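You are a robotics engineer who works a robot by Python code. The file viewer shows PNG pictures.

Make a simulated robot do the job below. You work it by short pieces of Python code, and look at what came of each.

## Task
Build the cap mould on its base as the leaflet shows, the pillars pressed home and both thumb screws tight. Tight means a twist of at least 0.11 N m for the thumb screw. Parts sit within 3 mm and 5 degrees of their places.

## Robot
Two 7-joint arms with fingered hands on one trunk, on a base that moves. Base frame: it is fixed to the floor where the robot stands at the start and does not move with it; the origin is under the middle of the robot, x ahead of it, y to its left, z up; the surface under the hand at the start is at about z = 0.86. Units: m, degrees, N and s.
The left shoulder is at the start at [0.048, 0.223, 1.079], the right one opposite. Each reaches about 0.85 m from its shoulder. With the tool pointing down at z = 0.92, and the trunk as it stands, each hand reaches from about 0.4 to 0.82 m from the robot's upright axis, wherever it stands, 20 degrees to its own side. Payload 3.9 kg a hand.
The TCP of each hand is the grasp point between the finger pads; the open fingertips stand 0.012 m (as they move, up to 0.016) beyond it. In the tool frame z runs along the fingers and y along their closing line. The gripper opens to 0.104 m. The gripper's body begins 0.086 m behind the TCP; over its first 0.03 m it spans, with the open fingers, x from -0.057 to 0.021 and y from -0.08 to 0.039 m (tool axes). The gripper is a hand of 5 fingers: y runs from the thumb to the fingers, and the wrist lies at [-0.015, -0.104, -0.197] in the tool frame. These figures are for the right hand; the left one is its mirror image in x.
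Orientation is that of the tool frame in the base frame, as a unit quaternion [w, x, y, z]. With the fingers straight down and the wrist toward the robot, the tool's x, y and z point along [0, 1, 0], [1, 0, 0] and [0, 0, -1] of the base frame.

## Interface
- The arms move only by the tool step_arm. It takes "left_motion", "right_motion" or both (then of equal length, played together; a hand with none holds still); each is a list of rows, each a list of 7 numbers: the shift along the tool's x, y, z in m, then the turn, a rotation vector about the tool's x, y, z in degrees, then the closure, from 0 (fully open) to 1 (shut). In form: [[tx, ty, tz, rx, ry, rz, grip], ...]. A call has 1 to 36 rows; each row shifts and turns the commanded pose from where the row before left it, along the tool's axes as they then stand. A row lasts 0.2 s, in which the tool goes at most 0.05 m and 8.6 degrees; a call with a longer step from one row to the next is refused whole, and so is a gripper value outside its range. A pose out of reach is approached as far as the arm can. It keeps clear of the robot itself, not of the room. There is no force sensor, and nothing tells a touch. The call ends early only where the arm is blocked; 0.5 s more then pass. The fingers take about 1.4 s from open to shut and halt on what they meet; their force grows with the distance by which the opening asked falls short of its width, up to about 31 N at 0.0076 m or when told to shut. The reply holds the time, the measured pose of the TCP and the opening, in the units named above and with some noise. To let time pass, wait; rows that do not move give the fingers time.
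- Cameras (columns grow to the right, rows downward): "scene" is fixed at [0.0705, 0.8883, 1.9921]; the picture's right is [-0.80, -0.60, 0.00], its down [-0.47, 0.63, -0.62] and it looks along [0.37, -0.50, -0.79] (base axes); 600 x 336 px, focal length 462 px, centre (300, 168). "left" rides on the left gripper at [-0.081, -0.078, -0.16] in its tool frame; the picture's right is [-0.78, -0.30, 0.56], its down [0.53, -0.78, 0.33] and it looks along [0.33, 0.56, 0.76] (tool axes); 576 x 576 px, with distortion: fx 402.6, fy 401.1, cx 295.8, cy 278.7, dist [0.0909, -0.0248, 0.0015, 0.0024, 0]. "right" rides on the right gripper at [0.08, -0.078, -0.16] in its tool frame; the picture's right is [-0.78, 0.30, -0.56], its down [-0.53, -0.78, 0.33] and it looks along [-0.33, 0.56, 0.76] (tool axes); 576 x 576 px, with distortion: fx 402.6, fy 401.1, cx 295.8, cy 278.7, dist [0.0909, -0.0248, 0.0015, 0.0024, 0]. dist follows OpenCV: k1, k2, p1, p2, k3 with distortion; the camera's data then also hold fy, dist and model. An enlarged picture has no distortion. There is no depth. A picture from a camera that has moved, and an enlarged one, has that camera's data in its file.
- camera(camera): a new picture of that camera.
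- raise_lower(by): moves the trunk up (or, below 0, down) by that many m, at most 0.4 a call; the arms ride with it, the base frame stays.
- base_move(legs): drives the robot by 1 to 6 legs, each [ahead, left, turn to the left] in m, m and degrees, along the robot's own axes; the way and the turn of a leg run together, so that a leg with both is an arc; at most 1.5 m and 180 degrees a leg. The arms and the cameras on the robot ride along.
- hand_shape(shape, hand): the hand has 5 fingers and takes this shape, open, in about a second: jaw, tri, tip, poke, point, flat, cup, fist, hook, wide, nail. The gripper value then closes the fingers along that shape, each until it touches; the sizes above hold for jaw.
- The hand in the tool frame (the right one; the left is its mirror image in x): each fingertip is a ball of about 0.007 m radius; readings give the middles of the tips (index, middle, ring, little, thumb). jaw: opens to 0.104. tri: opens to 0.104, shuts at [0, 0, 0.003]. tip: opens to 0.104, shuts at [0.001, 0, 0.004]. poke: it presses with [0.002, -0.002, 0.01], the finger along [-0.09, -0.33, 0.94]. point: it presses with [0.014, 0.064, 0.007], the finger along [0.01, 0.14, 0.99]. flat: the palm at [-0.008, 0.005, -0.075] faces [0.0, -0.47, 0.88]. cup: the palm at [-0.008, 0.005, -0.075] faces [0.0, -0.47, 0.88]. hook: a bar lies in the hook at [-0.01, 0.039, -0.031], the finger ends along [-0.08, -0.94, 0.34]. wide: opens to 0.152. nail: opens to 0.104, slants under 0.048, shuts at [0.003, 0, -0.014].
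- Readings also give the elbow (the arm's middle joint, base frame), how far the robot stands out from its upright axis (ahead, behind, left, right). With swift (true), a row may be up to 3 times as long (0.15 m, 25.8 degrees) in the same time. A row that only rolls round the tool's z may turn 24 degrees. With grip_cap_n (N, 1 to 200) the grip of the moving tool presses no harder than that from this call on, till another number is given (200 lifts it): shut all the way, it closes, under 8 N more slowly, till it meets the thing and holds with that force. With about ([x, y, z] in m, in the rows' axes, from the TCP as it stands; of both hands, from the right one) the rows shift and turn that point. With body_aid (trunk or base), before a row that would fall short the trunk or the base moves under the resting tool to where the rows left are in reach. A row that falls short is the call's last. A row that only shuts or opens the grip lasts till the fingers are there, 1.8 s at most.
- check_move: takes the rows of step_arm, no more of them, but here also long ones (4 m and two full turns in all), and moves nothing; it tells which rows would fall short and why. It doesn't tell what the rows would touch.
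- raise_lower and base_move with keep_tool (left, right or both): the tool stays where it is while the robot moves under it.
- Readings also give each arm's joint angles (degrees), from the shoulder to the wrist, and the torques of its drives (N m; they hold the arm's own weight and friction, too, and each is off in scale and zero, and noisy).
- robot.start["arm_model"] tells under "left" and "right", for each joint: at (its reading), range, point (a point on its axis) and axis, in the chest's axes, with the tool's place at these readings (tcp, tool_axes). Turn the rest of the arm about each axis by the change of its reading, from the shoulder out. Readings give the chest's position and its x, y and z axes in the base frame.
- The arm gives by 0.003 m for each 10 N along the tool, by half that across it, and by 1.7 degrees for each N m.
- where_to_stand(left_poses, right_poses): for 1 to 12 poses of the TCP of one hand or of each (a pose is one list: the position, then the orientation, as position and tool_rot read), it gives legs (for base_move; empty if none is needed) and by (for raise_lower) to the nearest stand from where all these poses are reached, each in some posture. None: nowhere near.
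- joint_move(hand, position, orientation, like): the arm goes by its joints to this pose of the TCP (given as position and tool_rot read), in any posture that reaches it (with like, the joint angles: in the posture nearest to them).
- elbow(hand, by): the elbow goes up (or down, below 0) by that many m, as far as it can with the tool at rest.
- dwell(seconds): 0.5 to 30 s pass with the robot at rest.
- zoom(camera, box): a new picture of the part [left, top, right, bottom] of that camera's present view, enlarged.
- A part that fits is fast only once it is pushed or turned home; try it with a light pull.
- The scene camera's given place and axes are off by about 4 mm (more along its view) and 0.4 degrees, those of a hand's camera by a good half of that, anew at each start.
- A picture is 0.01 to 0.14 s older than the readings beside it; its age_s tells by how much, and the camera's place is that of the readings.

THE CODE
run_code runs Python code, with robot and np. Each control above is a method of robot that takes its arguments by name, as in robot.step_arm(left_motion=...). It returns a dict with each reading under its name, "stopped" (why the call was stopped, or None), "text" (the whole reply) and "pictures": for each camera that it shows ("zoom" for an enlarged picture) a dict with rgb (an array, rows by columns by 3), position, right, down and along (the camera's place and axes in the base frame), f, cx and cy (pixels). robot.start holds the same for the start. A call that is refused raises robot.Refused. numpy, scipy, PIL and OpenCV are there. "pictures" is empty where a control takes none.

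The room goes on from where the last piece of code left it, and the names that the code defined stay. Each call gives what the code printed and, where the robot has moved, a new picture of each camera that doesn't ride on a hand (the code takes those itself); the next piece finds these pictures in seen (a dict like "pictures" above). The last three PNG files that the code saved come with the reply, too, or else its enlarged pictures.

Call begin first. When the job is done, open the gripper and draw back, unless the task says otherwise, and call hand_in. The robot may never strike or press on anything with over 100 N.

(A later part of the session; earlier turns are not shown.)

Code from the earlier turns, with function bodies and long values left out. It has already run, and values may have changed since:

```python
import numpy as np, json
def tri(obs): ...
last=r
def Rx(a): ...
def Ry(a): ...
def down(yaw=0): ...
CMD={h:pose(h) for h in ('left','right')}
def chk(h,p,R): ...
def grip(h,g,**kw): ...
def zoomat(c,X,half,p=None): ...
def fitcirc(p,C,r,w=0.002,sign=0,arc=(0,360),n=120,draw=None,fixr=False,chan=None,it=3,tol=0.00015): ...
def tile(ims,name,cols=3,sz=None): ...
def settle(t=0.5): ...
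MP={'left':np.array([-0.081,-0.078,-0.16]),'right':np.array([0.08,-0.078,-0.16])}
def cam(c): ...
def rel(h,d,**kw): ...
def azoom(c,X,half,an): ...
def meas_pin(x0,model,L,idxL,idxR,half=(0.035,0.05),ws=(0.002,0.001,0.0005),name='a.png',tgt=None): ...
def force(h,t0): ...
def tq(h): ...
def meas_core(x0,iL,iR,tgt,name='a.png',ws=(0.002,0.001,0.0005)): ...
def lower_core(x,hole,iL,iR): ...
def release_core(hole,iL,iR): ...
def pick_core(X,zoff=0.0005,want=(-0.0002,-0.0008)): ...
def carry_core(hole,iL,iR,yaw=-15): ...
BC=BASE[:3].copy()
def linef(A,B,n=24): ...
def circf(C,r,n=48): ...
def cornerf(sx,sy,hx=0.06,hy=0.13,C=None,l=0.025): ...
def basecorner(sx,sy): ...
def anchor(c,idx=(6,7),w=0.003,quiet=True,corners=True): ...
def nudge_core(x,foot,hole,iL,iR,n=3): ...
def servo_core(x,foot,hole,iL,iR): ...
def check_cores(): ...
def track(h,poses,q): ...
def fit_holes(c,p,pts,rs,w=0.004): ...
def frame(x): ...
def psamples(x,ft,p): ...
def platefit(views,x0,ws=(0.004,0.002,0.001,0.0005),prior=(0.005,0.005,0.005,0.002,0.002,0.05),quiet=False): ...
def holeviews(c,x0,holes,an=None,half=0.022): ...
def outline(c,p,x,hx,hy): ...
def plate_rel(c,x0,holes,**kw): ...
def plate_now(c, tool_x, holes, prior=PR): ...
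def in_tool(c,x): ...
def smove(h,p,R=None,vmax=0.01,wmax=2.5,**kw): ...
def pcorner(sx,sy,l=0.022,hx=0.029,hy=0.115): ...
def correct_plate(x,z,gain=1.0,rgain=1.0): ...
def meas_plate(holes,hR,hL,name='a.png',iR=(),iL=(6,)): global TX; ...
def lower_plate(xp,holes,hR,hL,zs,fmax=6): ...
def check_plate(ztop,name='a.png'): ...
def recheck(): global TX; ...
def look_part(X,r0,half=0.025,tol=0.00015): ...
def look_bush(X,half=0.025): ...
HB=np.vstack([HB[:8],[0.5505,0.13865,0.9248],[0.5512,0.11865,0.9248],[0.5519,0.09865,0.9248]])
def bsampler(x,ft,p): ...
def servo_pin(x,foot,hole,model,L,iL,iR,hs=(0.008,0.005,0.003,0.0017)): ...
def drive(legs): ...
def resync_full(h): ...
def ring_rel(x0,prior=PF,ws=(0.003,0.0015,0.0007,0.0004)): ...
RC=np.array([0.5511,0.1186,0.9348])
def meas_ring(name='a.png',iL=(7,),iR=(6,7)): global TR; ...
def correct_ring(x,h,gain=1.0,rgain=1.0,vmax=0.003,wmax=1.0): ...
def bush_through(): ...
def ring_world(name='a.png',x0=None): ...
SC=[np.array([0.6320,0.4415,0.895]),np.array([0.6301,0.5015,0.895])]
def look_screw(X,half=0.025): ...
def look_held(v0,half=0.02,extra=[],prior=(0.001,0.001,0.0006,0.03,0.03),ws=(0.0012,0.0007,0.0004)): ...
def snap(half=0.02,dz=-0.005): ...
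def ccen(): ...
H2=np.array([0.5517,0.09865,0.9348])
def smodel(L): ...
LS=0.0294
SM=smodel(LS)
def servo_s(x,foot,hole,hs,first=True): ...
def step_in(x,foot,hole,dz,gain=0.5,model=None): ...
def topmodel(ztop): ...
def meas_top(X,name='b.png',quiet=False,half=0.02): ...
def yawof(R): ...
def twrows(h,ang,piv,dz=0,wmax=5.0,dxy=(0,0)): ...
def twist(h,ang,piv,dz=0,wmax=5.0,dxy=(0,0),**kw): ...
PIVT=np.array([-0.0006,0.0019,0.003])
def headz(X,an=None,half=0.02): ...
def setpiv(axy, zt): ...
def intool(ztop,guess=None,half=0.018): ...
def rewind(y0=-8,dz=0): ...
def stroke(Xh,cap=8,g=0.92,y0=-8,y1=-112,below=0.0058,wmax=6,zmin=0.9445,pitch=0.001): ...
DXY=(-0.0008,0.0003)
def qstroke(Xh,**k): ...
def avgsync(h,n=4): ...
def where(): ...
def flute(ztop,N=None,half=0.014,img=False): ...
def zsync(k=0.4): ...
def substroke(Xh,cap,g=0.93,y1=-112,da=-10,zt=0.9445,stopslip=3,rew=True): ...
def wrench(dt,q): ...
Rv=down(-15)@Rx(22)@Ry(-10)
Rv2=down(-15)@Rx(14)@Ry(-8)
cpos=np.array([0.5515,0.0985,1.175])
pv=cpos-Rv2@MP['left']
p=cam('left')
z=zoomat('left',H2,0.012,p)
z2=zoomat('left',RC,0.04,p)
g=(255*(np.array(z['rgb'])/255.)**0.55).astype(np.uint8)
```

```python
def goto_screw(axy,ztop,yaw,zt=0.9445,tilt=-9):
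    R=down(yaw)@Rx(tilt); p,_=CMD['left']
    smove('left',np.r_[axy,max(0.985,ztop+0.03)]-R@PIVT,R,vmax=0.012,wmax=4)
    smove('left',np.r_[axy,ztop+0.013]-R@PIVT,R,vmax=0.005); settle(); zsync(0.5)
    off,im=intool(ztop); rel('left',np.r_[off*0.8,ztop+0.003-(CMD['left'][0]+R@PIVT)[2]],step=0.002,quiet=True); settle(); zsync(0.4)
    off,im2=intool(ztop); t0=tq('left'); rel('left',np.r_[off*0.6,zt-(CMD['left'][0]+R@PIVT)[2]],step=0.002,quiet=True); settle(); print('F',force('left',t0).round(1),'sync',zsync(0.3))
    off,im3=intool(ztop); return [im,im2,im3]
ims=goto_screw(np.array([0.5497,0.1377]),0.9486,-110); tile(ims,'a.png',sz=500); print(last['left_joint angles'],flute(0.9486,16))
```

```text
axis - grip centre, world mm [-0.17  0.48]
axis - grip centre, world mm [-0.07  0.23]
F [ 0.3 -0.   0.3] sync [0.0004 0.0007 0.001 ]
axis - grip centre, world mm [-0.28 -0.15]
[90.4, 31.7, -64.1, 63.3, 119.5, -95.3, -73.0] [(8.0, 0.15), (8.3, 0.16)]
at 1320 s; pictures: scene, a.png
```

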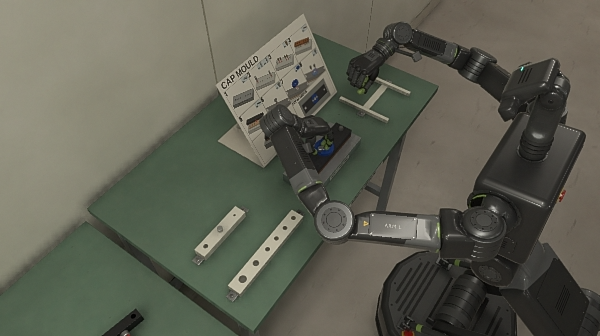

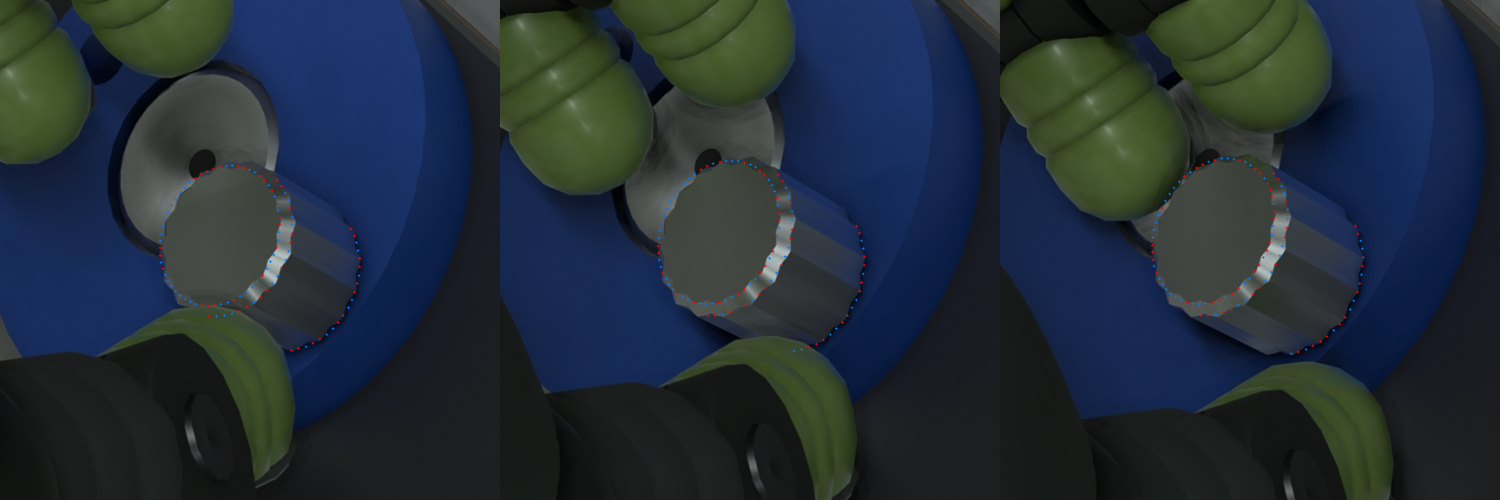

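```python
def dph(a,b,exp):
    d=[(bb[0]-aa[0]-exp+11.25)%22.5-11.25+exp for aa,bb in zip(a,b)]; w=[min(aa[1],bb[1])+1e-3 for aa,bb in zip(a,b)]; return float(np.average(d,weights=w)),d
def turnlog(ztop,cap,g,da,n,gopen=0.80,verbose=True,close=True):
    f0=flute(ztop,16); fs=f0; tot=0; L=[]; ims=[]
    if close:
        t0=tq('left'); grip('left',g,grip_cap_n=cap); settle(); print(' F',force('left',t0).round(1))
        f1,im0=flute(ztop,16,img=True); d,_=dph(f0,f1,0); tot+=d; f0=f1; ims.append(im0)
    for i in range(n):
        piv=CMD['left'][0]+CMD['left'][1]@PIVT
        twist('left',da,piv,wmax=3,dxy=-np.array(DXY)*da/104); settle()
        L.append((yawof(CMD['left'][1]),np.array(last['left_joint angles']),tq('left')))
        if close:
            f1,im=flute(ztop,16,img=True); d,dd=dph(f0,f1,da/2); tot+=d; f0=f1; ims.append(im)
            T=np.array(last['left_fingertips'])[[0,1,4]]*1000
            if verbose: print('yaw %.0f turned %.1f (%s) total %.1f'%(L[-1][0],d,np.round(dd,1),tot),'tips',T.round(1).tolist())
    if close:
        grip('left',gopen); settle(); f1,im=flute(ztop,16,img=True); d,_=dph(f0,f1,0); tot+=d; ims.append(im)
        print('total',round(tot,1),'start/end flutes',fs,f1,'net',round(dph(fs,f1,tot)[0],1))
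    return L,ims
Lb,ims=turnlog(0.9486,16,0.95,10,10)
Xh,im=headz(np.array([0.5503,0.1383,0.9487])); print(Xh)
tile([ims[0],ims[5],ims[-2],im],'a.png',cols=4,sz=450)
```

```text
grip 0.95 gap 0.0094 [[-0.0088, 0.0106, 0.0038], [0.0081, 0.0105, 0.0031], [0.0253, -0.0068, -0.0594], [0.0361, -0.0076, -0.0658], [0.0, -0.011, 0.0024]]
 F [ 0.8  1.1 -1.2]
yaw -100 turned 1.6 ([1.6 1.5]) total 2.0 tips [[-8.8, 10.6, 3.8], [8.6, 10.3, 2.9], [1.2, -10.8, 2.4]]
yaw -90 turned 0.8 ([0.6 1. ]) total 2.8 tips [[-9.8, 10.8, 4.0], [10.3, 9.9, 2.6], [1.9, -9.6, 2.6]]
yaw -80 turned 4.9 ([5.  4.8]) total 7.7 tips [[-8.6, 10.5, 2.6], [10.4, 9.2, 1.9], [2.6, -11.1, 1.9]]
yaw -70 turned -2.7 ([-3.2 -2.4]) total 5.0 tips [[-8.9, 11.9, 3.8], [10.3, 8.0, 1.8], [-0.3, -11.4, 3.1]]
yaw -60 turned -5.8 ([-5.8 -5.9]) total -0.9 tips [[-8.0, 11.2, 4.2], [10.3, 8.0, 1.8], [0.1, -11.1, 1.9]]
yaw -50 turned 1.9 ([1.6 2.2]) total 1.0 tips [[-9.7, 10.1, 4.1], [9.8, 9.4, 2.4], [1.4, -10.1, 2.9]]
yaw -40 turned 7.6 ([8.5 6.7]) total 8.6 tips [[-9.9, 9.5, 3.8], [8.8, 9.2, 1.7], [1.4, -10.1, 2.9]]
yaw -30 turned 12.7 ([12.5 13. ]) total 21.3 tips [[-9.9, 9.5, 3.8], [8.4, 8.3, 2.4], [-0.1, -10.7, 2.2]]
yaw -20 turned -2.3 ([ 2.  -2.5]) total 19.0 tips [[-9.2, 10.9, 3.9], [8.4, 8.3, 2.4], [0.4, -11.0, 2.8]]
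yaw -10 turned -4.3 ([12.9 -5.1]) total 14.7 tips [[-8.7, 10.2, 3.0], [9.1, 8.6, 1.7], [3.5, -12.3, 1.9]]
grip 0.8 gap 0.0209 [[-0.0086, 0.0151, 0.0025], [0.0088, 0.0153, 0.0033], [0.0259, -0.0034, -0.0664], [0.0369, -0.0064, -0.0711], [0.0037, -0.0189, 0.0016]]
total 14.3 start/end flutes [(8.1, 0.15), (8.2, 0.16)] [(21.0, 0.16), (21.9, 0.14)] net 13.3
[0.5502 0.1383 0.9488]
at 1342 s; pictures: scene, a.png
```

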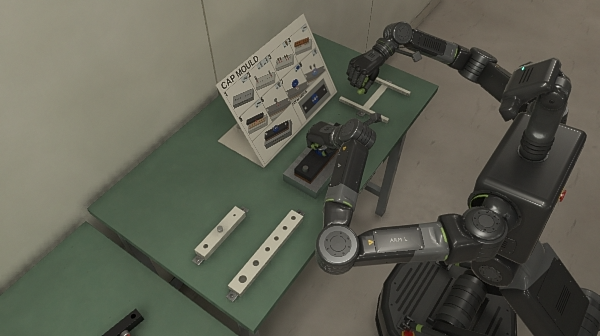

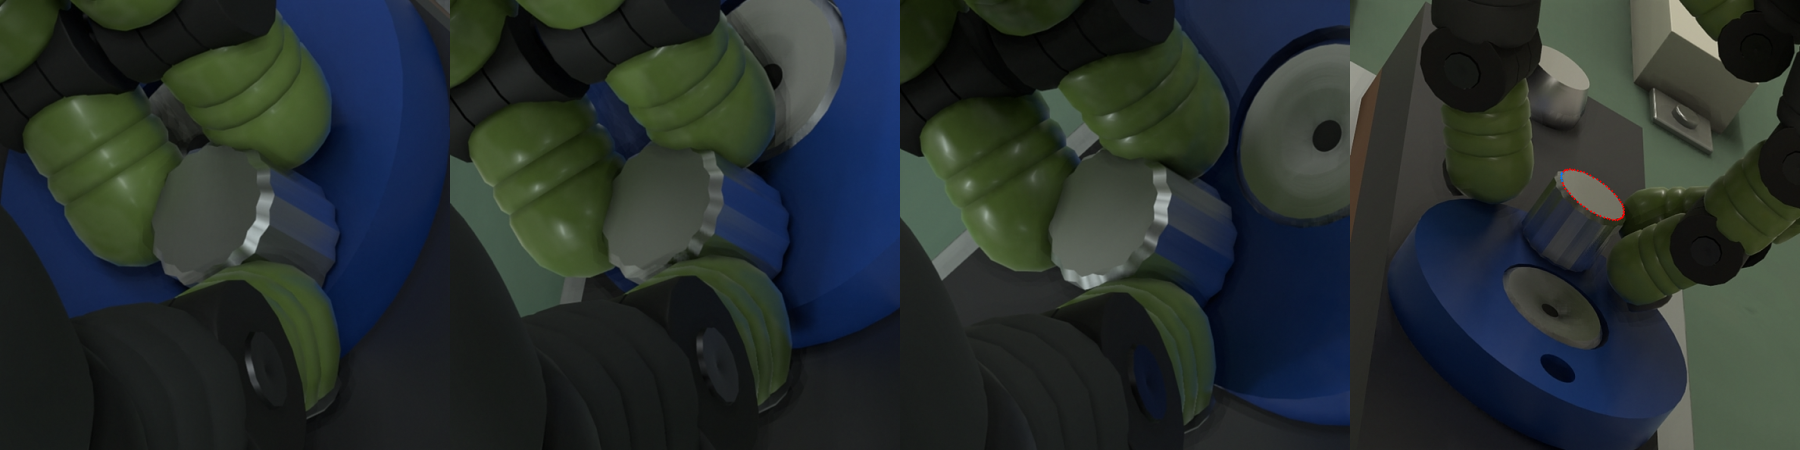

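```python
tile([np.array(i)[170:410,180:440] for i in ims],'a.png',cols=4,sz=420)
```

```text
at 1342 s; pictures: a.png
```

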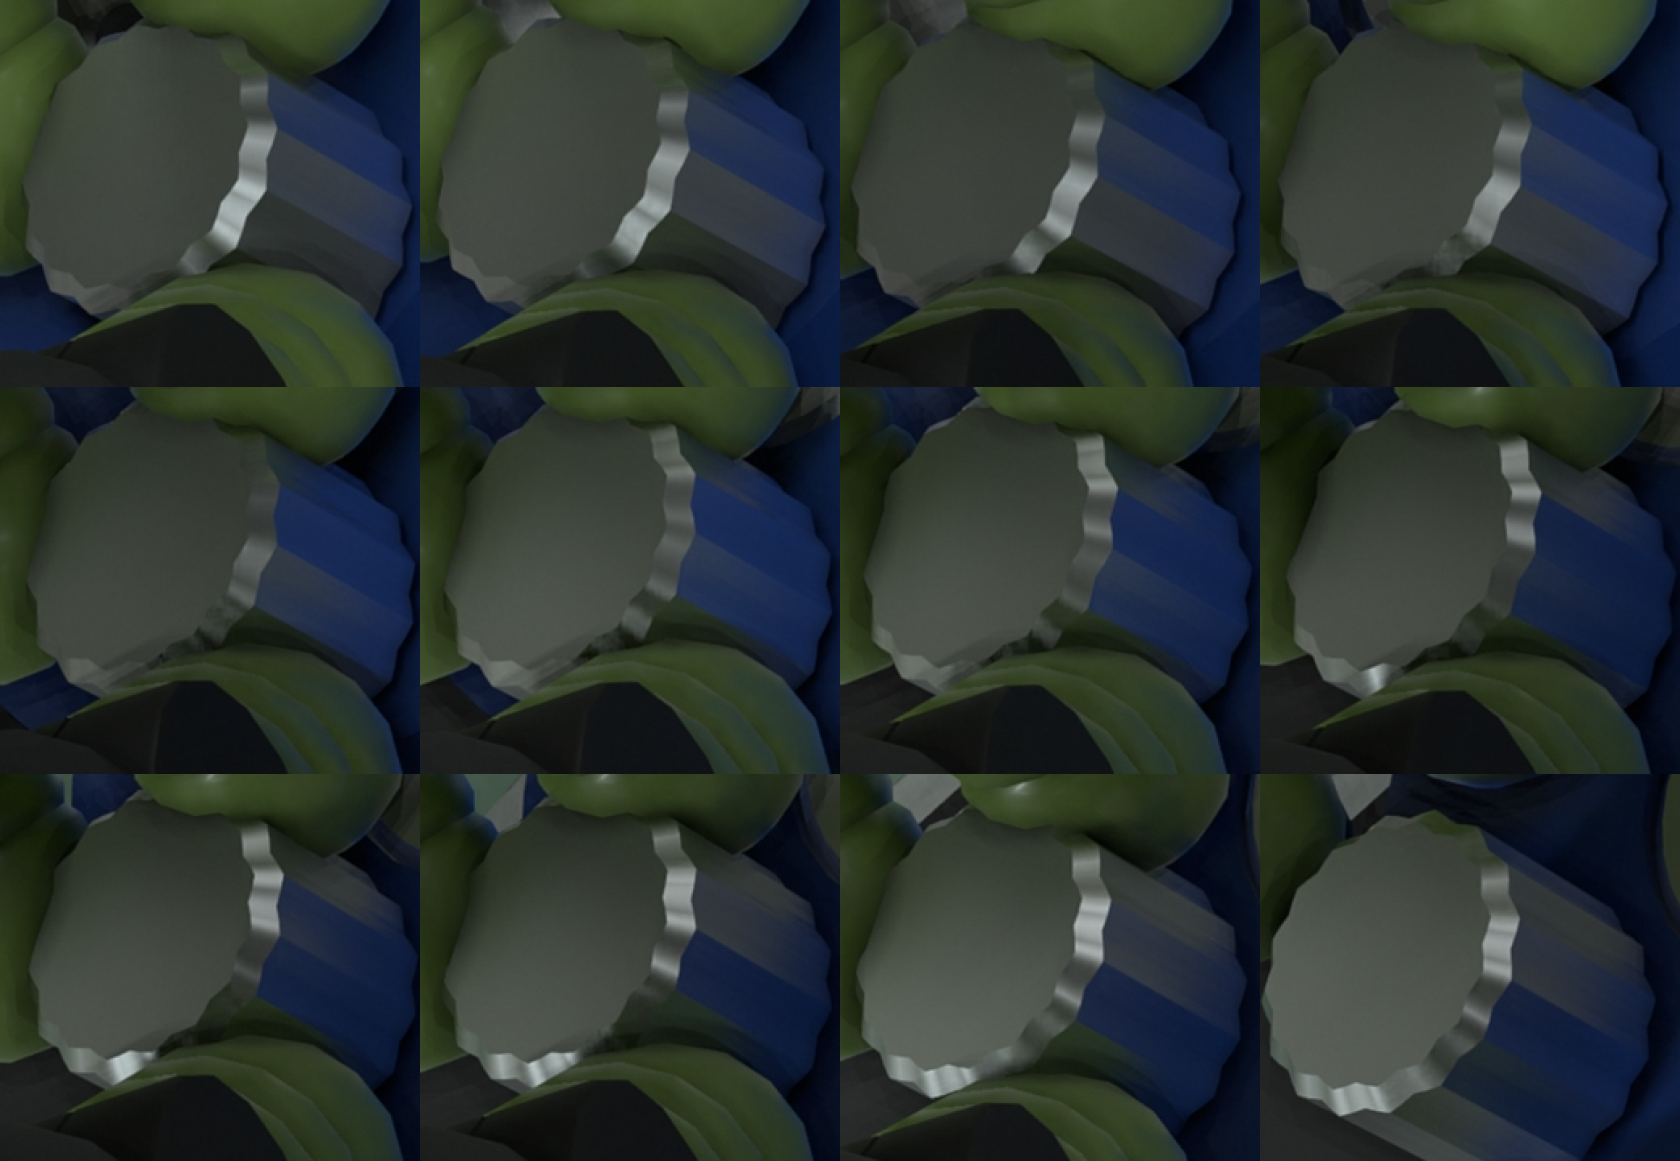

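```python
piv=CMD['left'][0]+CMD['left'][1]@PIVT
twist('left',-100,piv,wmax=7,dxy=DXY); settle(); zsync()
off,im=intool(0.9488); piv=CMD['left'][0]+CMD['left'][1]@PIVT
rel('left',np.r_[off*0.6,0.9447-piv[2]],step=0.001,quiet=True); settle()
grip('left',0.92,grip_cap_n=9); settle(); a=snap(0.018,-0.003)
piv=CMD['left'][0]+CMD['left'][1]@PIVT
twist('left',100,piv,wmax=6,dxy=-np.array(DXY),dz=0.0003); settle(); b=snap(0.018,-0.003)
grip('left',0.78); settle()
Xh,im=headz(Xh+[0,0,0.00025]); print(Xh)
smove('left',CMD['left'][0]+[0,0,0.02],vmax=0.004); zsync()
smove('left',pv,Rv2,vmax=0.01,wmax=3); settle()
p=cam('left'); z=zoomat('left',H2,0.012,p)
g=(255*(np.array(z['rgb'])/255.)**0.55).astype(np.uint8)
tile([a,b,im,g],'a.png',cols=2,sz=600)
```

```text
axis - grip centre, world mm [-0.03 -0.1 ]
grip 0.92 gap 0.012 [[-0.0094, 0.0118, 0.0029], [0.0086, 0.0099, 0.0025], [0.0252, -0.008, -0.0615], [0.0357, -0.0079, -0.0671], [0.0002, -0.0128, 0.0025]]
grip 0.78 gap 0.0254 [[-0.0093, 0.0179, 0.0038], [0.0089, 0.0178, 0.0043], [0.0246, -0.0057, -0.0571], [0.0368, -0.0075, -0.0628], [-0.001, -0.0219, 0.0025]]
[0.5501 0.1383 0.9491]
at 1362 s; pictures: scene, a.png
```

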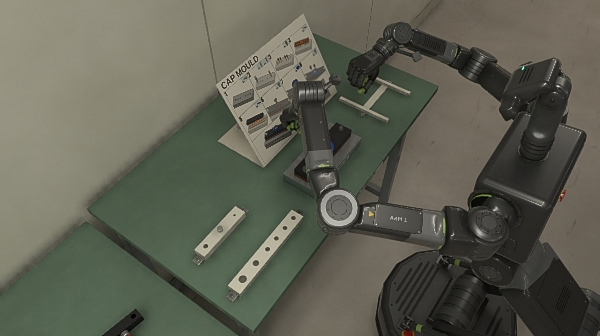

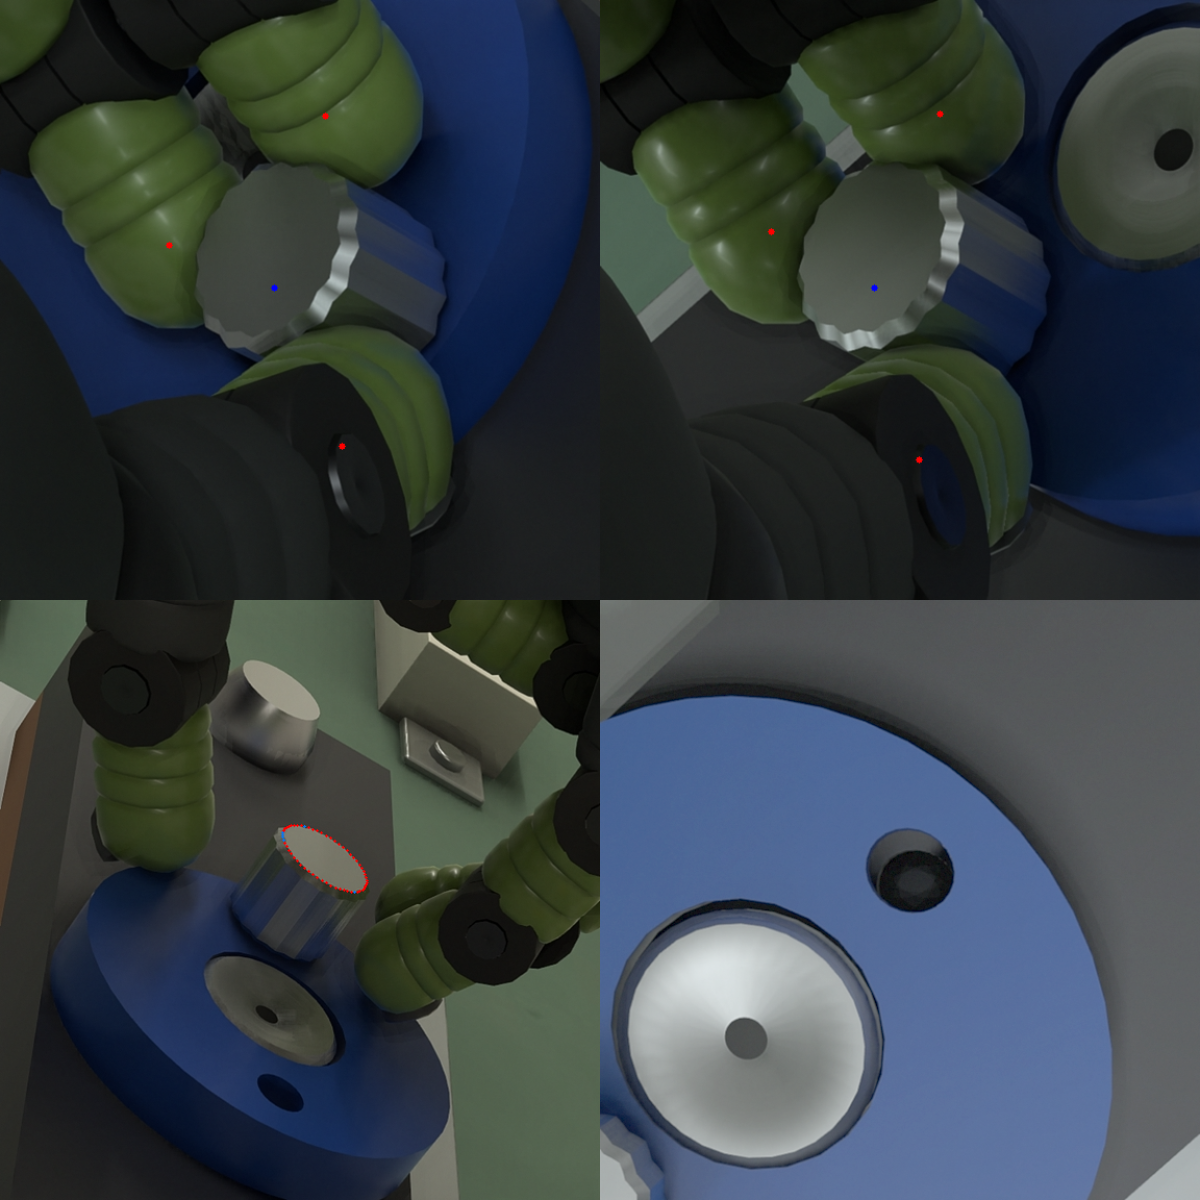

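```python
aL=anchor('left',[6,7],quiet=False); aR=anchor('right',[6,7],quiet=False)
zL=azoom('left',H2,0.012,aL); zR=azoom('right',H2,0.02,aR)
d=np.array(zL['rgb']).copy(); d=(255*(d/255.)**0.55).astype(np.uint8)
CL=fitcirc(zL,H2+[0.001,-0.001,0],0.0035,0.0012,chan=(-1,0,1),tol=0.0002,draw=d); CR=fitcirc(zR,H2+[0.001,-0.001,0],0.0035,0.0012,tol=0.0002); print('ring hole',CL,CR)
CP=fitcirc(zL,np.array([0.5512,0.0984,0.9248]),0.00336,0.0009,arc=(-100,60),fixr=True,sign=1,draw=d); print('plate hole',CP)
tile([d],'a.png',sz=800)
xp=check_plate(0.9248,'b.png'); O,R=frame(xp); print(O+R@[0,-0.02,0],O+R@[0,0.02,0],HB[10],BC)
```

```text
anchor left [6] 2 lines [-0.41  0.87  0.15] [-0.02  0.    0.08] res 0.4
anchor right [6, 7] 7 lines [0.03 0.17 0.95] [-0.02 -0.02  0.08] res 2.2
ring hole (array([0.5527, 0.0975, 0.9348]), np.float64(0.0035318464957334946), np.float64(1.0)) (array([0.5529, 0.0978, 0.9348]), np.float64(0.0035435289199673746), np.float64(1.0))
plate hole (array([0.5512, 0.0981, 0.9248]), 0.00336, np.float64(0.7666666666666667))
anchor left [6] 2 lines [-0.41  0.87  0.15] [-0.02  0.    0.08] res 0.4
anchor right [6, 7] 7 lines [0.04 0.17 0.96] [-0.02 -0.03  0.08] res 2.1
fit [0.5508 0.1182 0.9249] tilt deg [-0.02 -0.03  1.8 ] inl [1.0, 1.0, 1.0, 1.0, 1.0, 0.84, 1.0]
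off mm [-0.53 -0.25  0.09]
[0.5514 0.0982 0.9249] [0.5501 0.1382 0.9249] [0.5519 0.0987 0.9248] [0.5513 0.1185 0.8948]
at 1362 s; pictures: a.png, b.png
```

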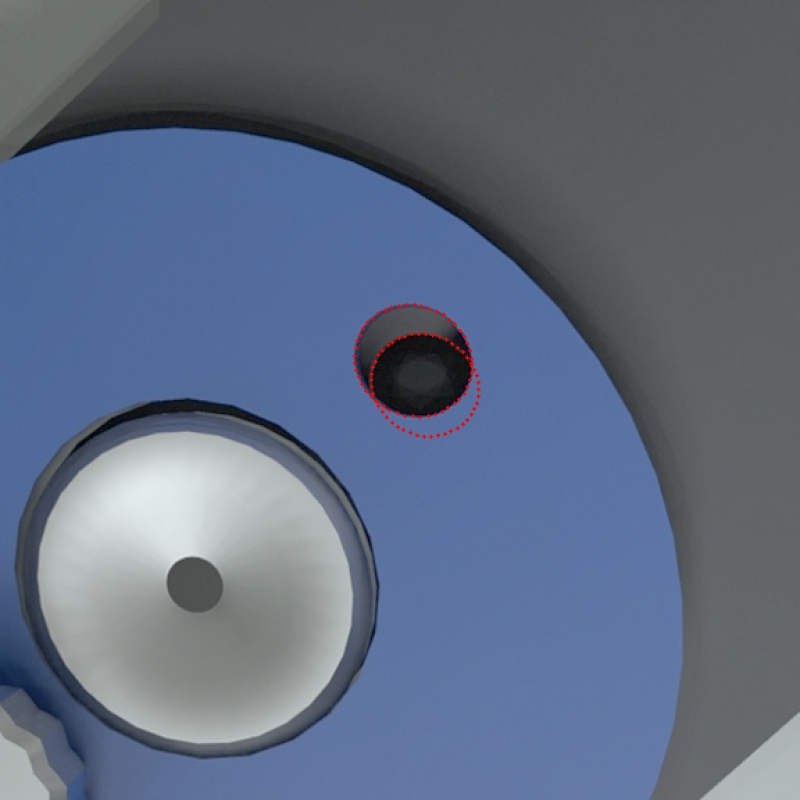

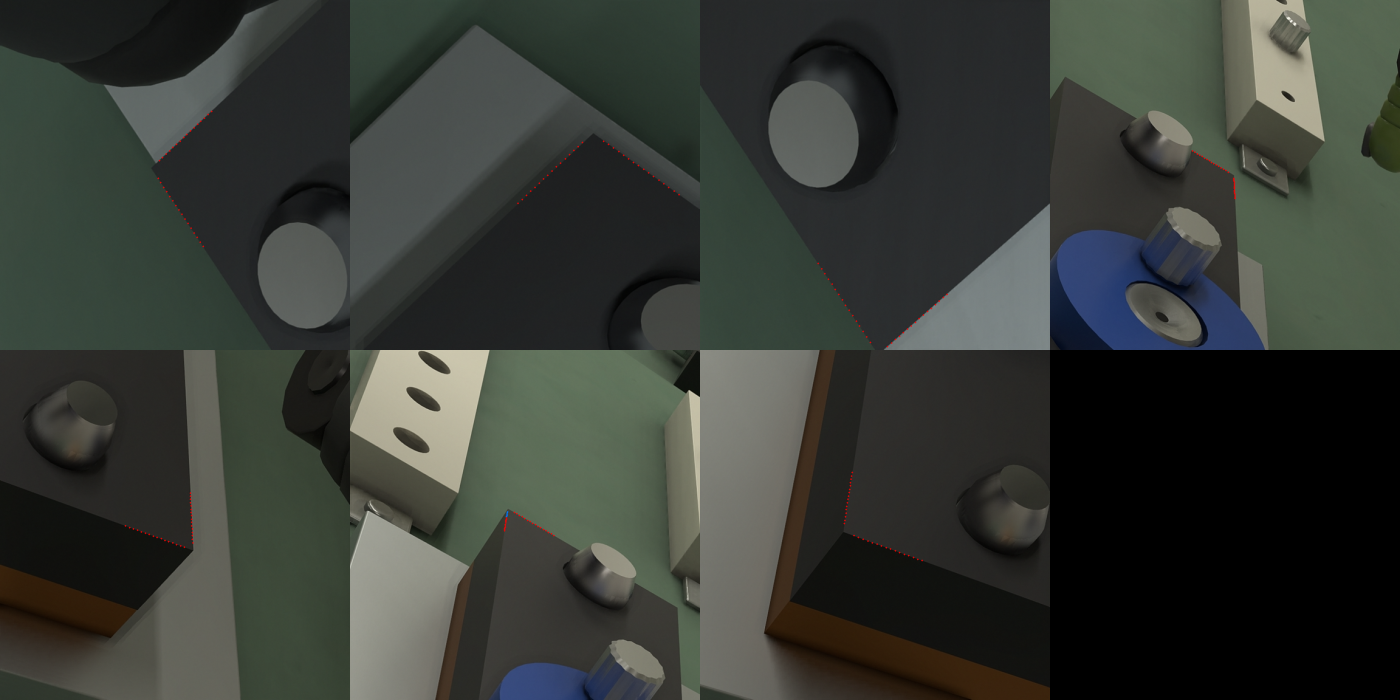

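```python
HR2=np.array([0.5528,0.0976,0.9348]); HP2=np.array([0.5513,0.0982,0.9248])
R=down(-15)@Rx(-9)
smove('left',np.array([0.60,0.30,0.995]),R,vmax=0.02,wmax=3)
smove('left',np.array([0.628,0.502,0.96]),R,vmax=0.02); settle(); print(zsync(0.6))
ztop=0.896; axy=SC[1][:2]
smove('left',np.r_[axy,ztop+0.013]-R@PIVT,R,vmax=0.006); settle(); print(zsync(0.4))
off,im=intool(ztop); rel('left',np.r_[off*0.8,ztop+0.003-(CMD['left'][0]+R@PIVT)[2]],step=0.002,quiet=True); settle(); print(zsync(0.3))
off,im2=intool(ztop); t0=tq('left'); rel('left',np.r_[off*0.6,0.8932-(CMD['left'][0]+R@PIVT)[2]],step=0.002,quiet=True); settle(); print('F',force('left',t0).round(1),'sync',zsync(0.0))
off,im3=intool(ztop); ra=zoomat('right',SC[1]-[0,0,0.005],0.03,cam('right'))['rgb']; tile([im,im3,ra],'a.png',sz=600)
```

```text
[-0.0014  0.0004  0.0009]
[ 0.0009  0.0008 -0.0015]
axis - grip centre, world mm [ 0.45 -1.23]
[ 0.0008 -0.0004 -0.0008]
axis - grip centre, world mm [-0.25 -0.04]
F [-3.  -0.1  4.6] sync [-0.0008  0.      0.0026]
axis - grip centre, world mm [-1.36 -0.42]
at 1377 s; pictures: scene, a.png
```

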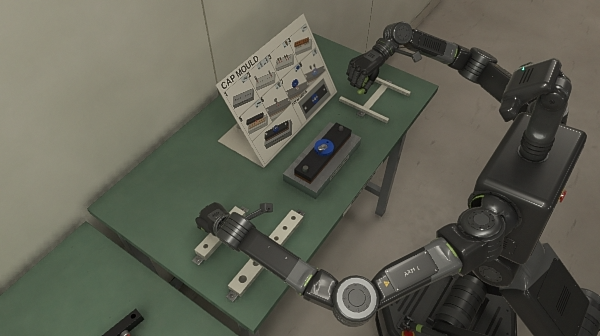

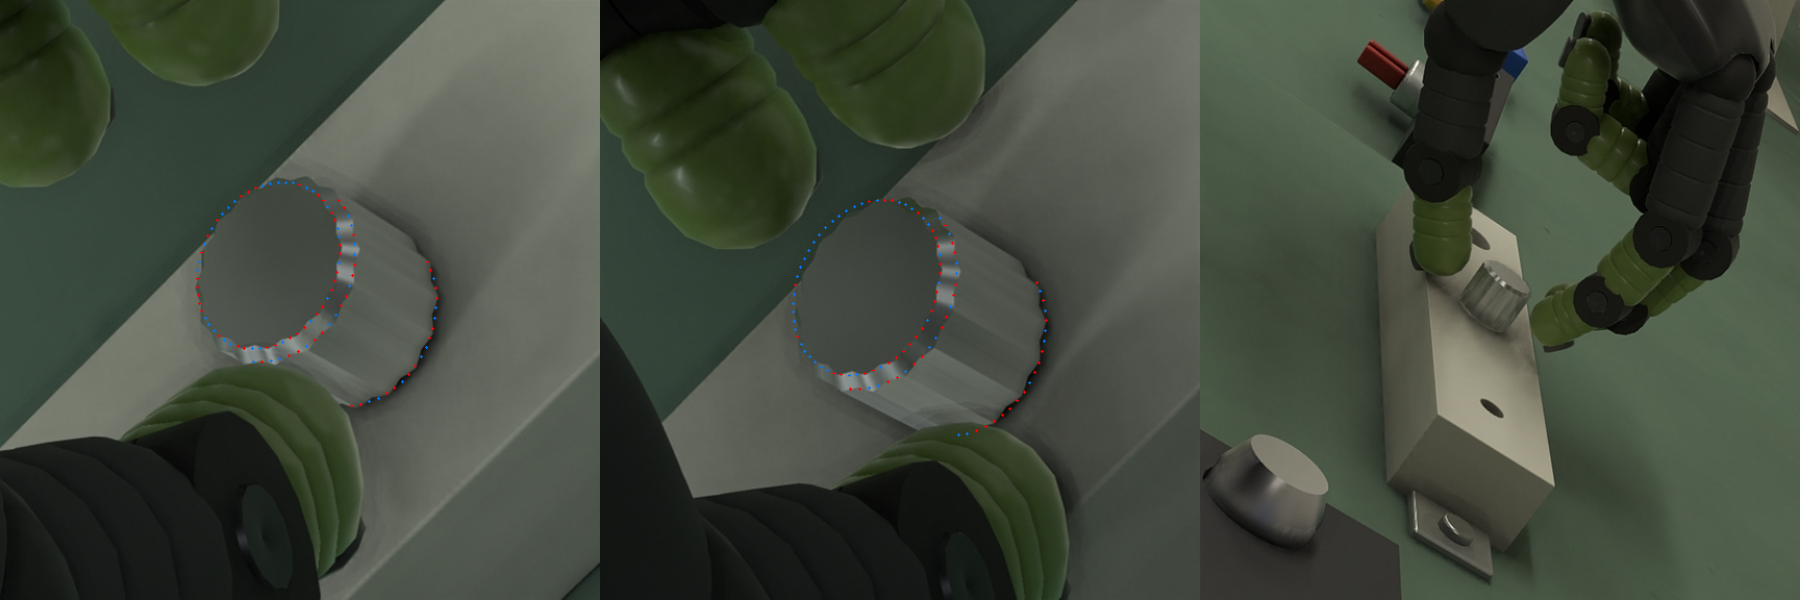

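```python
rel('left',[0,0,0.003],step=0.001,quiet=True); piv=CMD['left'][0]+CMD['left'][1]@PIVT
R=down(-15)@Rx(-4); smove('left',piv-R@PIVT,R,vmax=0.002,wmax=1.5); settle(); print(force('left',t0),zsync(0.3),CMD['left'][0]); t0=tq('left')
off,im=intool(ztop); rel('left',np.r_[off*0.7,0.8970-CMD['left'][0][2]],step=0.001,quiet=True); settle(); print(force('left',t0),zsync(0))
off,im=intool(ztop)
grip('left',0.85,grip_cap_n=10); settle(); print(force('left',t0)); a=snap()
ra=zoomat('right',SC[1]-[0,0,0.005],0.03,cam('right'))['rgb']; tile([im,a,ra],'a.png',sz=600)
```

```text
[ 0.3405  0.842  -0.5101] [-0.0001  0.0008  0.0009] [0.629  0.502  0.8993]
axis - grip centre, world mm [-0.13  0.01]
[-0.5291 -0.7055  0.2872] [0.0004 0.0002 0.0004]
axis - grip centre, world mm [-0.45  0.6 ]
grip 0.85 gap 0.0153 [[-0.0091, 0.0125, 0.0037], [0.0097, 0.0127, 0.0036], [0.0245, -0.0071, -0.0619], [0.0355, -0.0077, -0.0672], [-0.0005, -0.0105, 0.0017]]
[-1.763   0.6417  1.5749]
at 1383 s; pictures: scene, a.png
```

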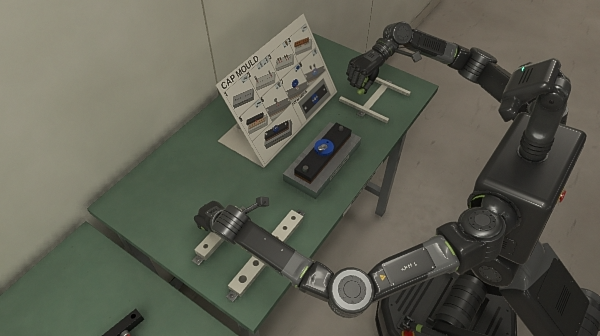

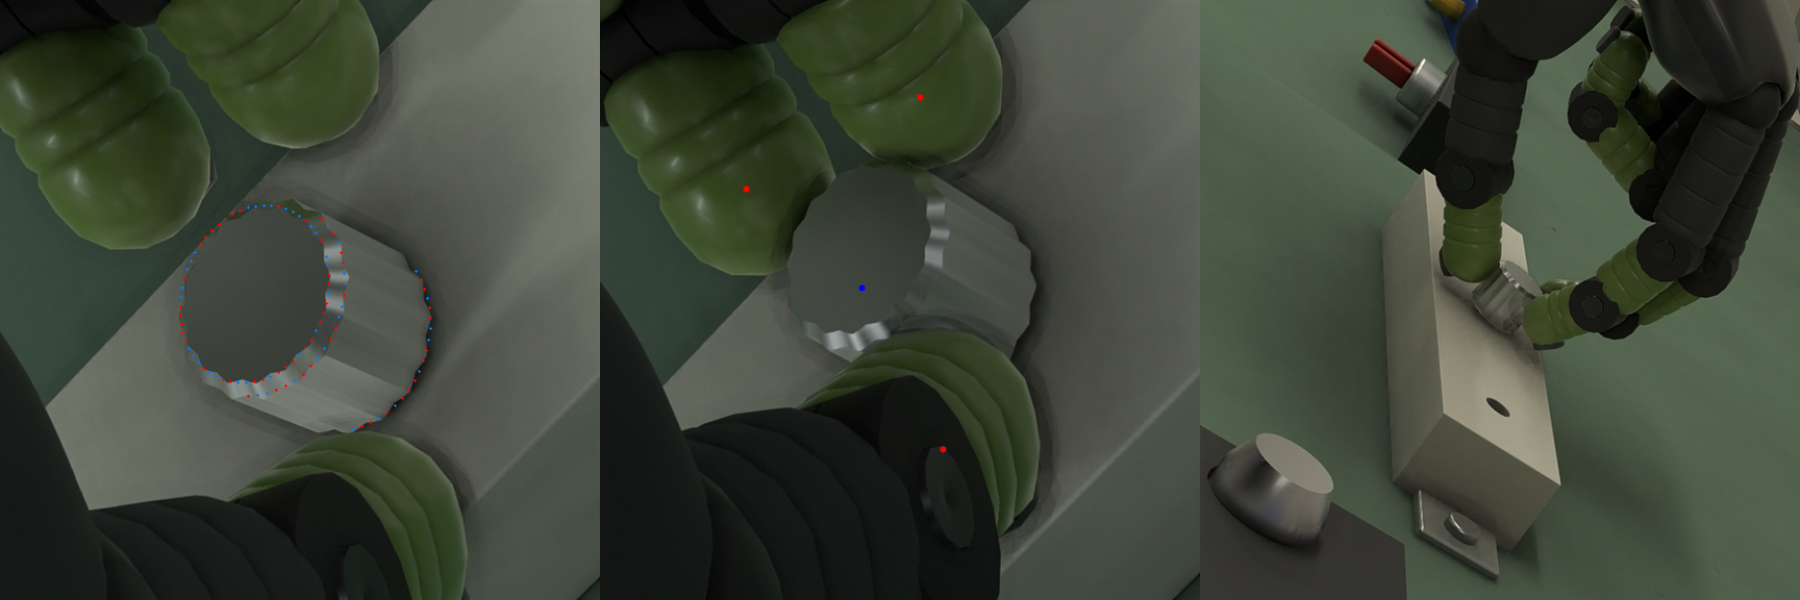

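```python
grip('left',0.92,grip_cap_n=10); settle(); print(force('left',t0)); ccen()
smove('left',CMD['left'][0]+[0,0,0.004],vmax=0.001); settle()
a=snap(); print(force('left',t0),last['left_finger_gap'],last['left_fingertips']); ccen()
ra=zoomat('right',SC[1]-[0,0,0.005],0.03,cam('right'))['rgb']
tile([a,ra],'a.png',sz=700)
```

```text
grip 0.92 gap 0.0122 [[-0.0079, 0.0128, 0.0043], [0.0101, 0.0128, 0.0037], [0.024, -0.0072, -0.0624], [0.036, -0.0081, -0.0677], [0.0011, -0.0115, 0.0023]]
[-4.1293  0.1522  1.1074]
tips circle [-0.34  1.68] 13.26
[-1.4417 -0.0664  0.8137] 0.0123 [[-0.0088, 0.0119, 0.0037], [0.0096, 0.0119, 0.0029], [0.0256, -0.0048, -0.0648], [0.0371, -0.0052, -0.0708], [0.0011, -0.0115, 0.0023]]
tips circle [0.4 2. ] 13.52
at 1387 s; pictures: scene, a.png
```

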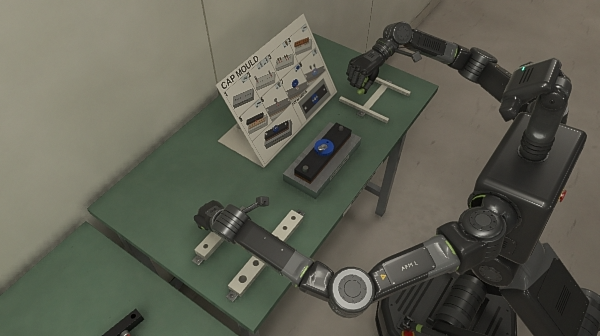

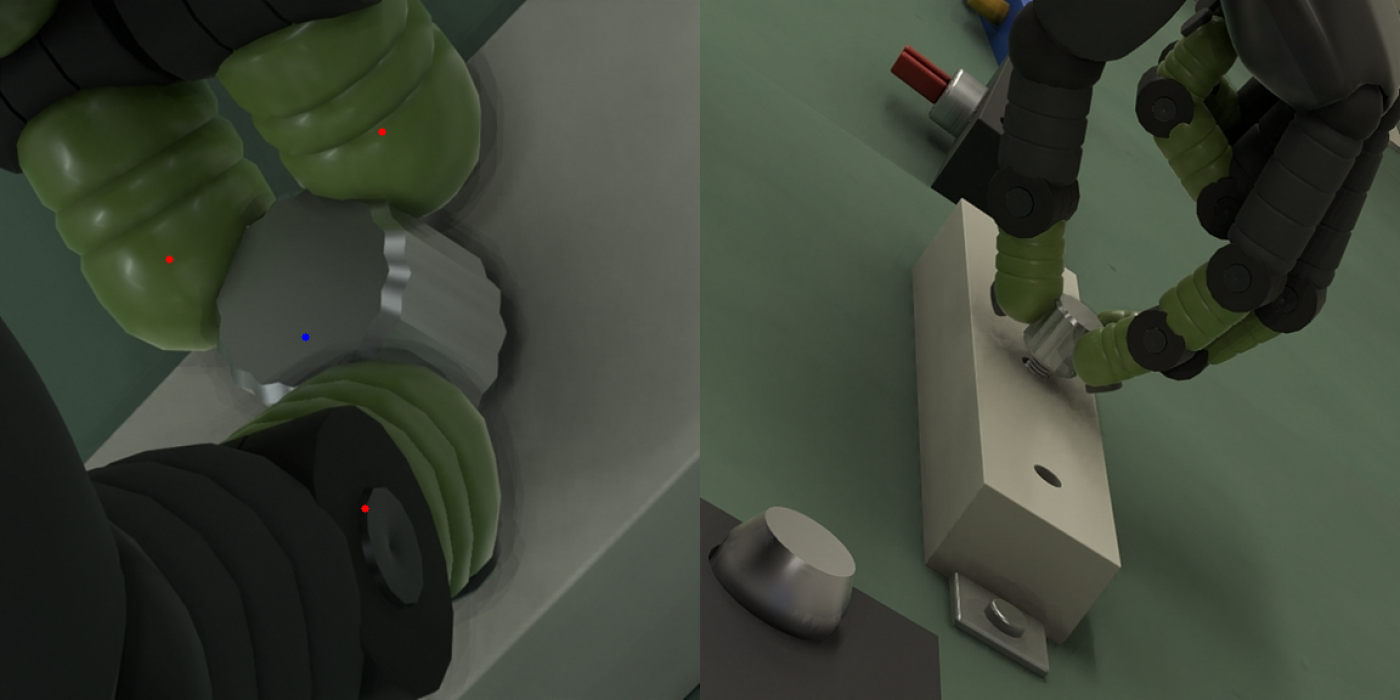

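```python
p0,R0=CMD['left']; Rn=down(-15)@Rx(-9); piv=p0+R0@np.array([0,0.0005,0.015])
smove('left',piv+Rn@R0.T@(p0-piv)+[0,0,0.003],Rn,vmax=0.001,wmax=1.2)
smove('left',CMD['left'][0]+[0,0,0.025],vmax=0.0018); settle()
a=snap(0.03,-0.012); print(force('left',t0),last['left_finger_gap']); ccen()
rb=zoomat('right',CMD['left'][0]-[0,0,0.015],0.03,cam('right'))['rgb']
if last['left_finger_gap']>0.0095:
    smove('left',np.r_[CMD['left'][0][:2],1.0],vmax=0.008)
    smove('left',np.r_[HR2[:2]+[-0.003,0.002],1.0],vmax=0.02); settle(); print(zsync(0.5))
    smove('left',np.r_[HR2[:2]+[-0.003,0.002],0.978],vmax=0.004); settle()
    aL=anchor('left',[6,7],quiet=False); aR=anchor('right',[6,7],quiet=False)
    mid=CMD['left'][0]-[0,0,0.02]
    zL=azoom('left',mid,0.035,aL); zR=azoom('right',mid,0.035,aR)
    for z in (zL,zR): print(fitcirc(z,HR2,0.0035,0.0012,tol=0.0002))
    tile([a,rb,zL['rgb'],zR['rgb']],'a.png',cols=2,sz=576)
else: tile([a,rb],'a.png')
print(last['left_finger_gap'],last['left_joint angles'])
```

```text
[-2.0174 -0.1213  1.0686] 0.0088
tips circle [-1.23  1.52] 13.73
0.0088 [86.2, 65.9, -66.0, 65.0, 95.1, -55.8, -21.1]
at 1394 s; pictures: scene, a.png
```

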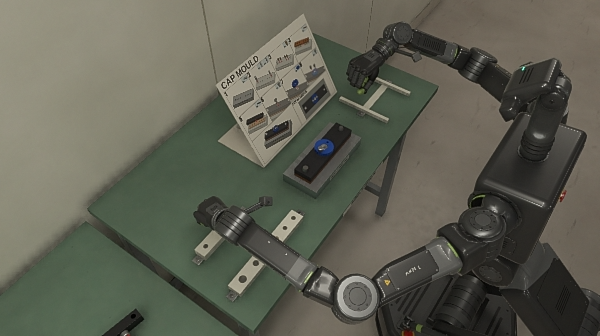

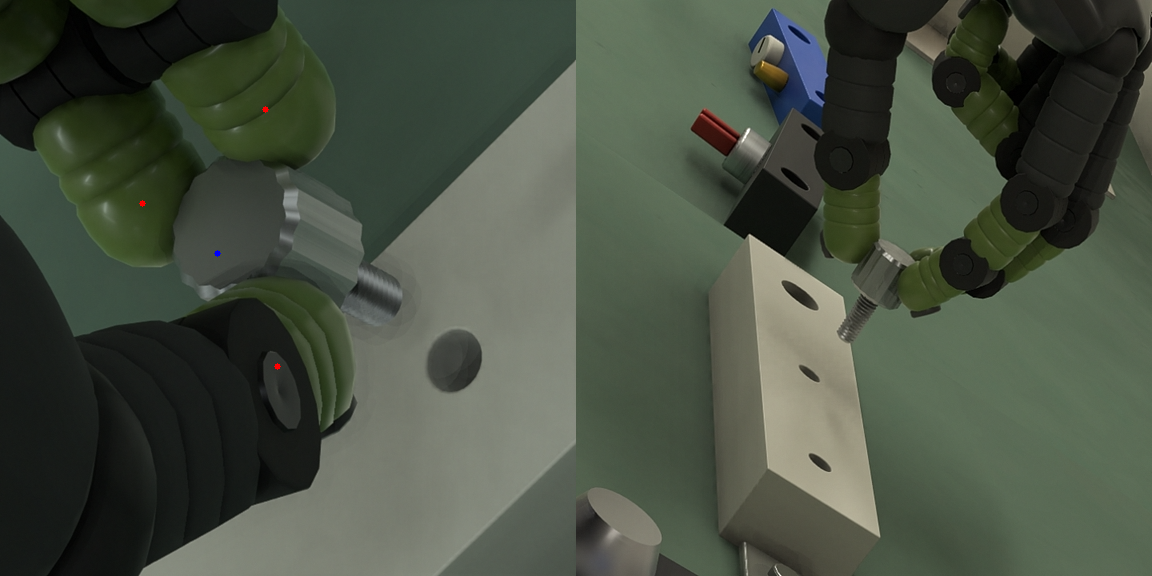

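```python
smove('left',np.r_[CMD['left'][0][:2],1.0],vmax=0.008)
smove('left',np.r_[HR2[:2]+[-0.003,0.002],1.0],vmax=0.02); settle(); print(zsync(0.5))
smove('left',np.r_[HR2[:2]+[-0.003,0.002],0.978],vmax=0.004); settle()
aL=anchor('left',[6,7],quiet=False); aR=anchor('right',[6,7],quiet=False)
mid=CMD['left'][0]-[0,0,0.02]
zL=azoom('left',mid,0.035,aL); zR=azoom('right',mid,0.035,aR)
for z in (zL,zR): print(fitcirc(z,HR2,0.0035,0.0012,tol=0.0002))
x0=np.r_[CMD['left'][0]+[0.003,-0.0016,0.0012],-0.02,0.0]
x,foot=meas_pin(x0,SM,LS,[6,7],[6,7],half=(0.02,0.02),ws=(0.002,0.001,0.0006,0.0004),name='b.png',tgt=HR2)
tile([zL['rgb'],zR['rgb']],'a.png',cols=2,sz=576)
print(last['left_finger_gap'],last['left_joint angles'])
```

```text
[-0.0009 -0.0005 -0.0017]
anchor left [6, 7] 3 lines [-1.27 -0.23  1.79] [0.01 0.03 0.03] res 0.5
anchor right [7] 6 lines [1.33 0.62 0.81] [-0.07 -0.01  0.02] res 1.1
(array([0.553 , 0.0976, 0.9348]), np.float64(0.003548095939554878), np.float64(1.0))
(array([0.5529, 0.0976, 0.9348]), np.float64(0.0035368802966446243), np.float64(1.0))
fit [0.5522 0.1005 0.9776] tilt deg [-7.86  3.8 ] inl [0.43, 0.64]
   foot-target mm [ 3.4   1.01 13.76]
0.0081 [98.1, 40.6, -75.8, 112.6, 56.7, -77.5, 57.6]
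at 1409 s; pictures: scene, b.png, a.png
```

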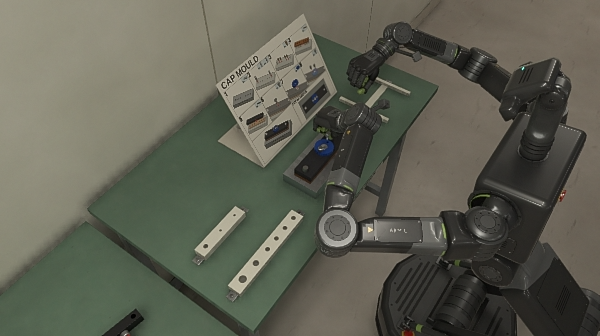

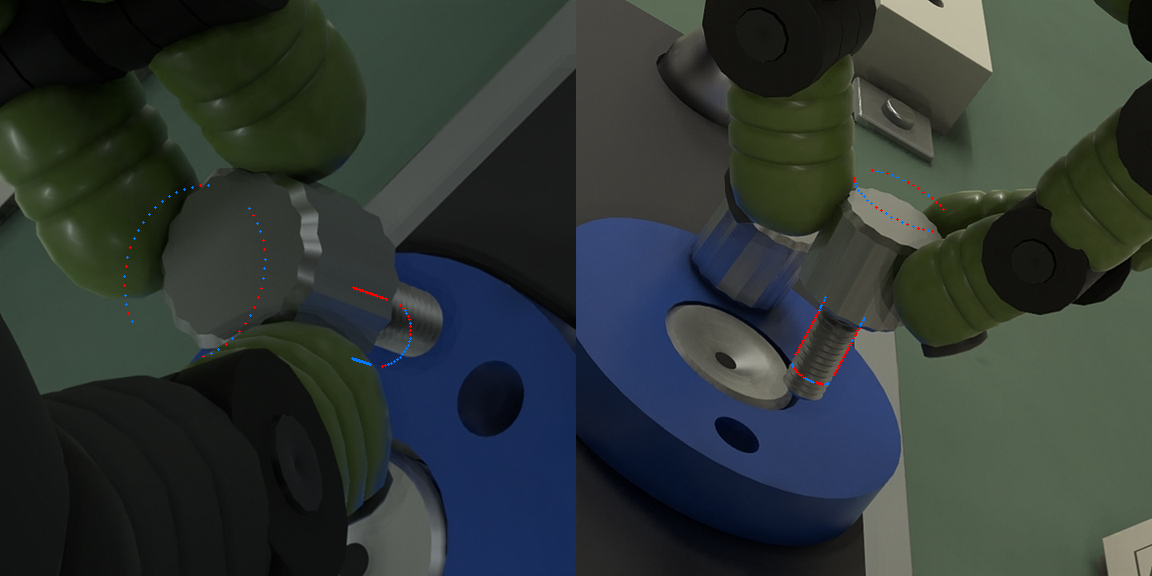

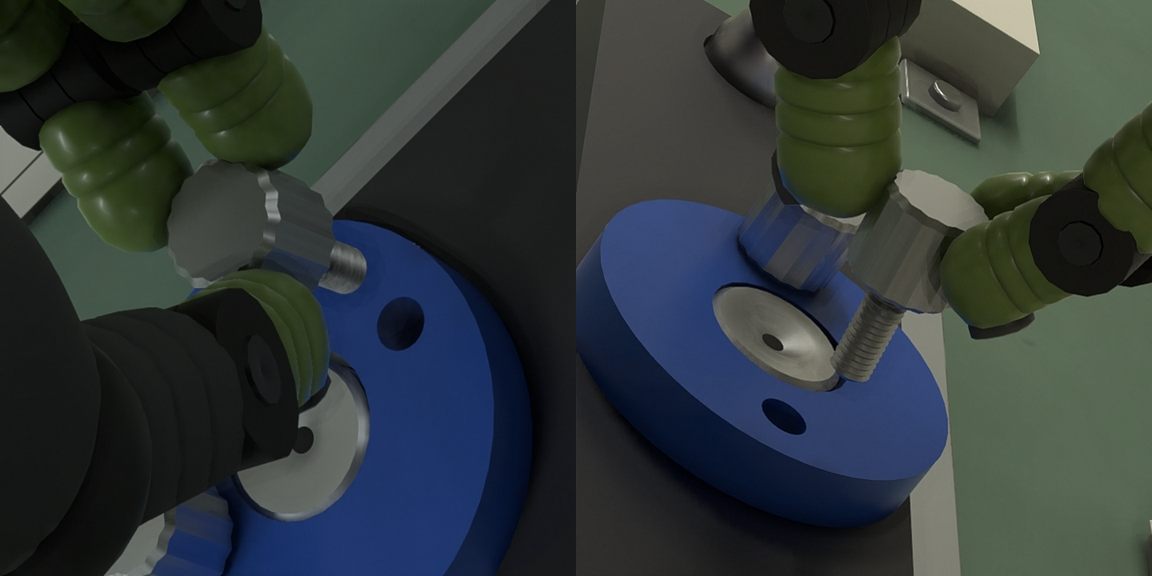

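```python
T,e=tri([(zL,218,222),(zR,362,200)]); F,e2=tri([(zL,347,270),(zR,274,370)])
ax=(T-F)/np.linalg.norm(T-F); print(T,e,F,e2,np.linalg.norm(T-F),np.degrees(ax[:2]))
HR2=np.array([0.5529,0.0976,0.9348])
x,foot=meas_pin(np.r_[T,ax[0],ax[1]],SM,LS,[6,7],[6,7],half=(0.02,0.02),ws=(0.0008,0.0006,0.0004),name='b.png',tgt=HR2)
```

```text
[0.5516 0.0974 0.976 ] [0.0001, 0.0001] [0.5558 0.0961 0.9472] [0.0001, 0.0001] 0.02911799758368291 [-8.2837  2.5611]
fit [0.552  0.0976 0.9761] tilt deg [-7.24  2.91] inl [0.68, 0.92]
   foot-target mm [ 2.83 -1.44 12.19]
at 1409 s; pictures: b.png
```

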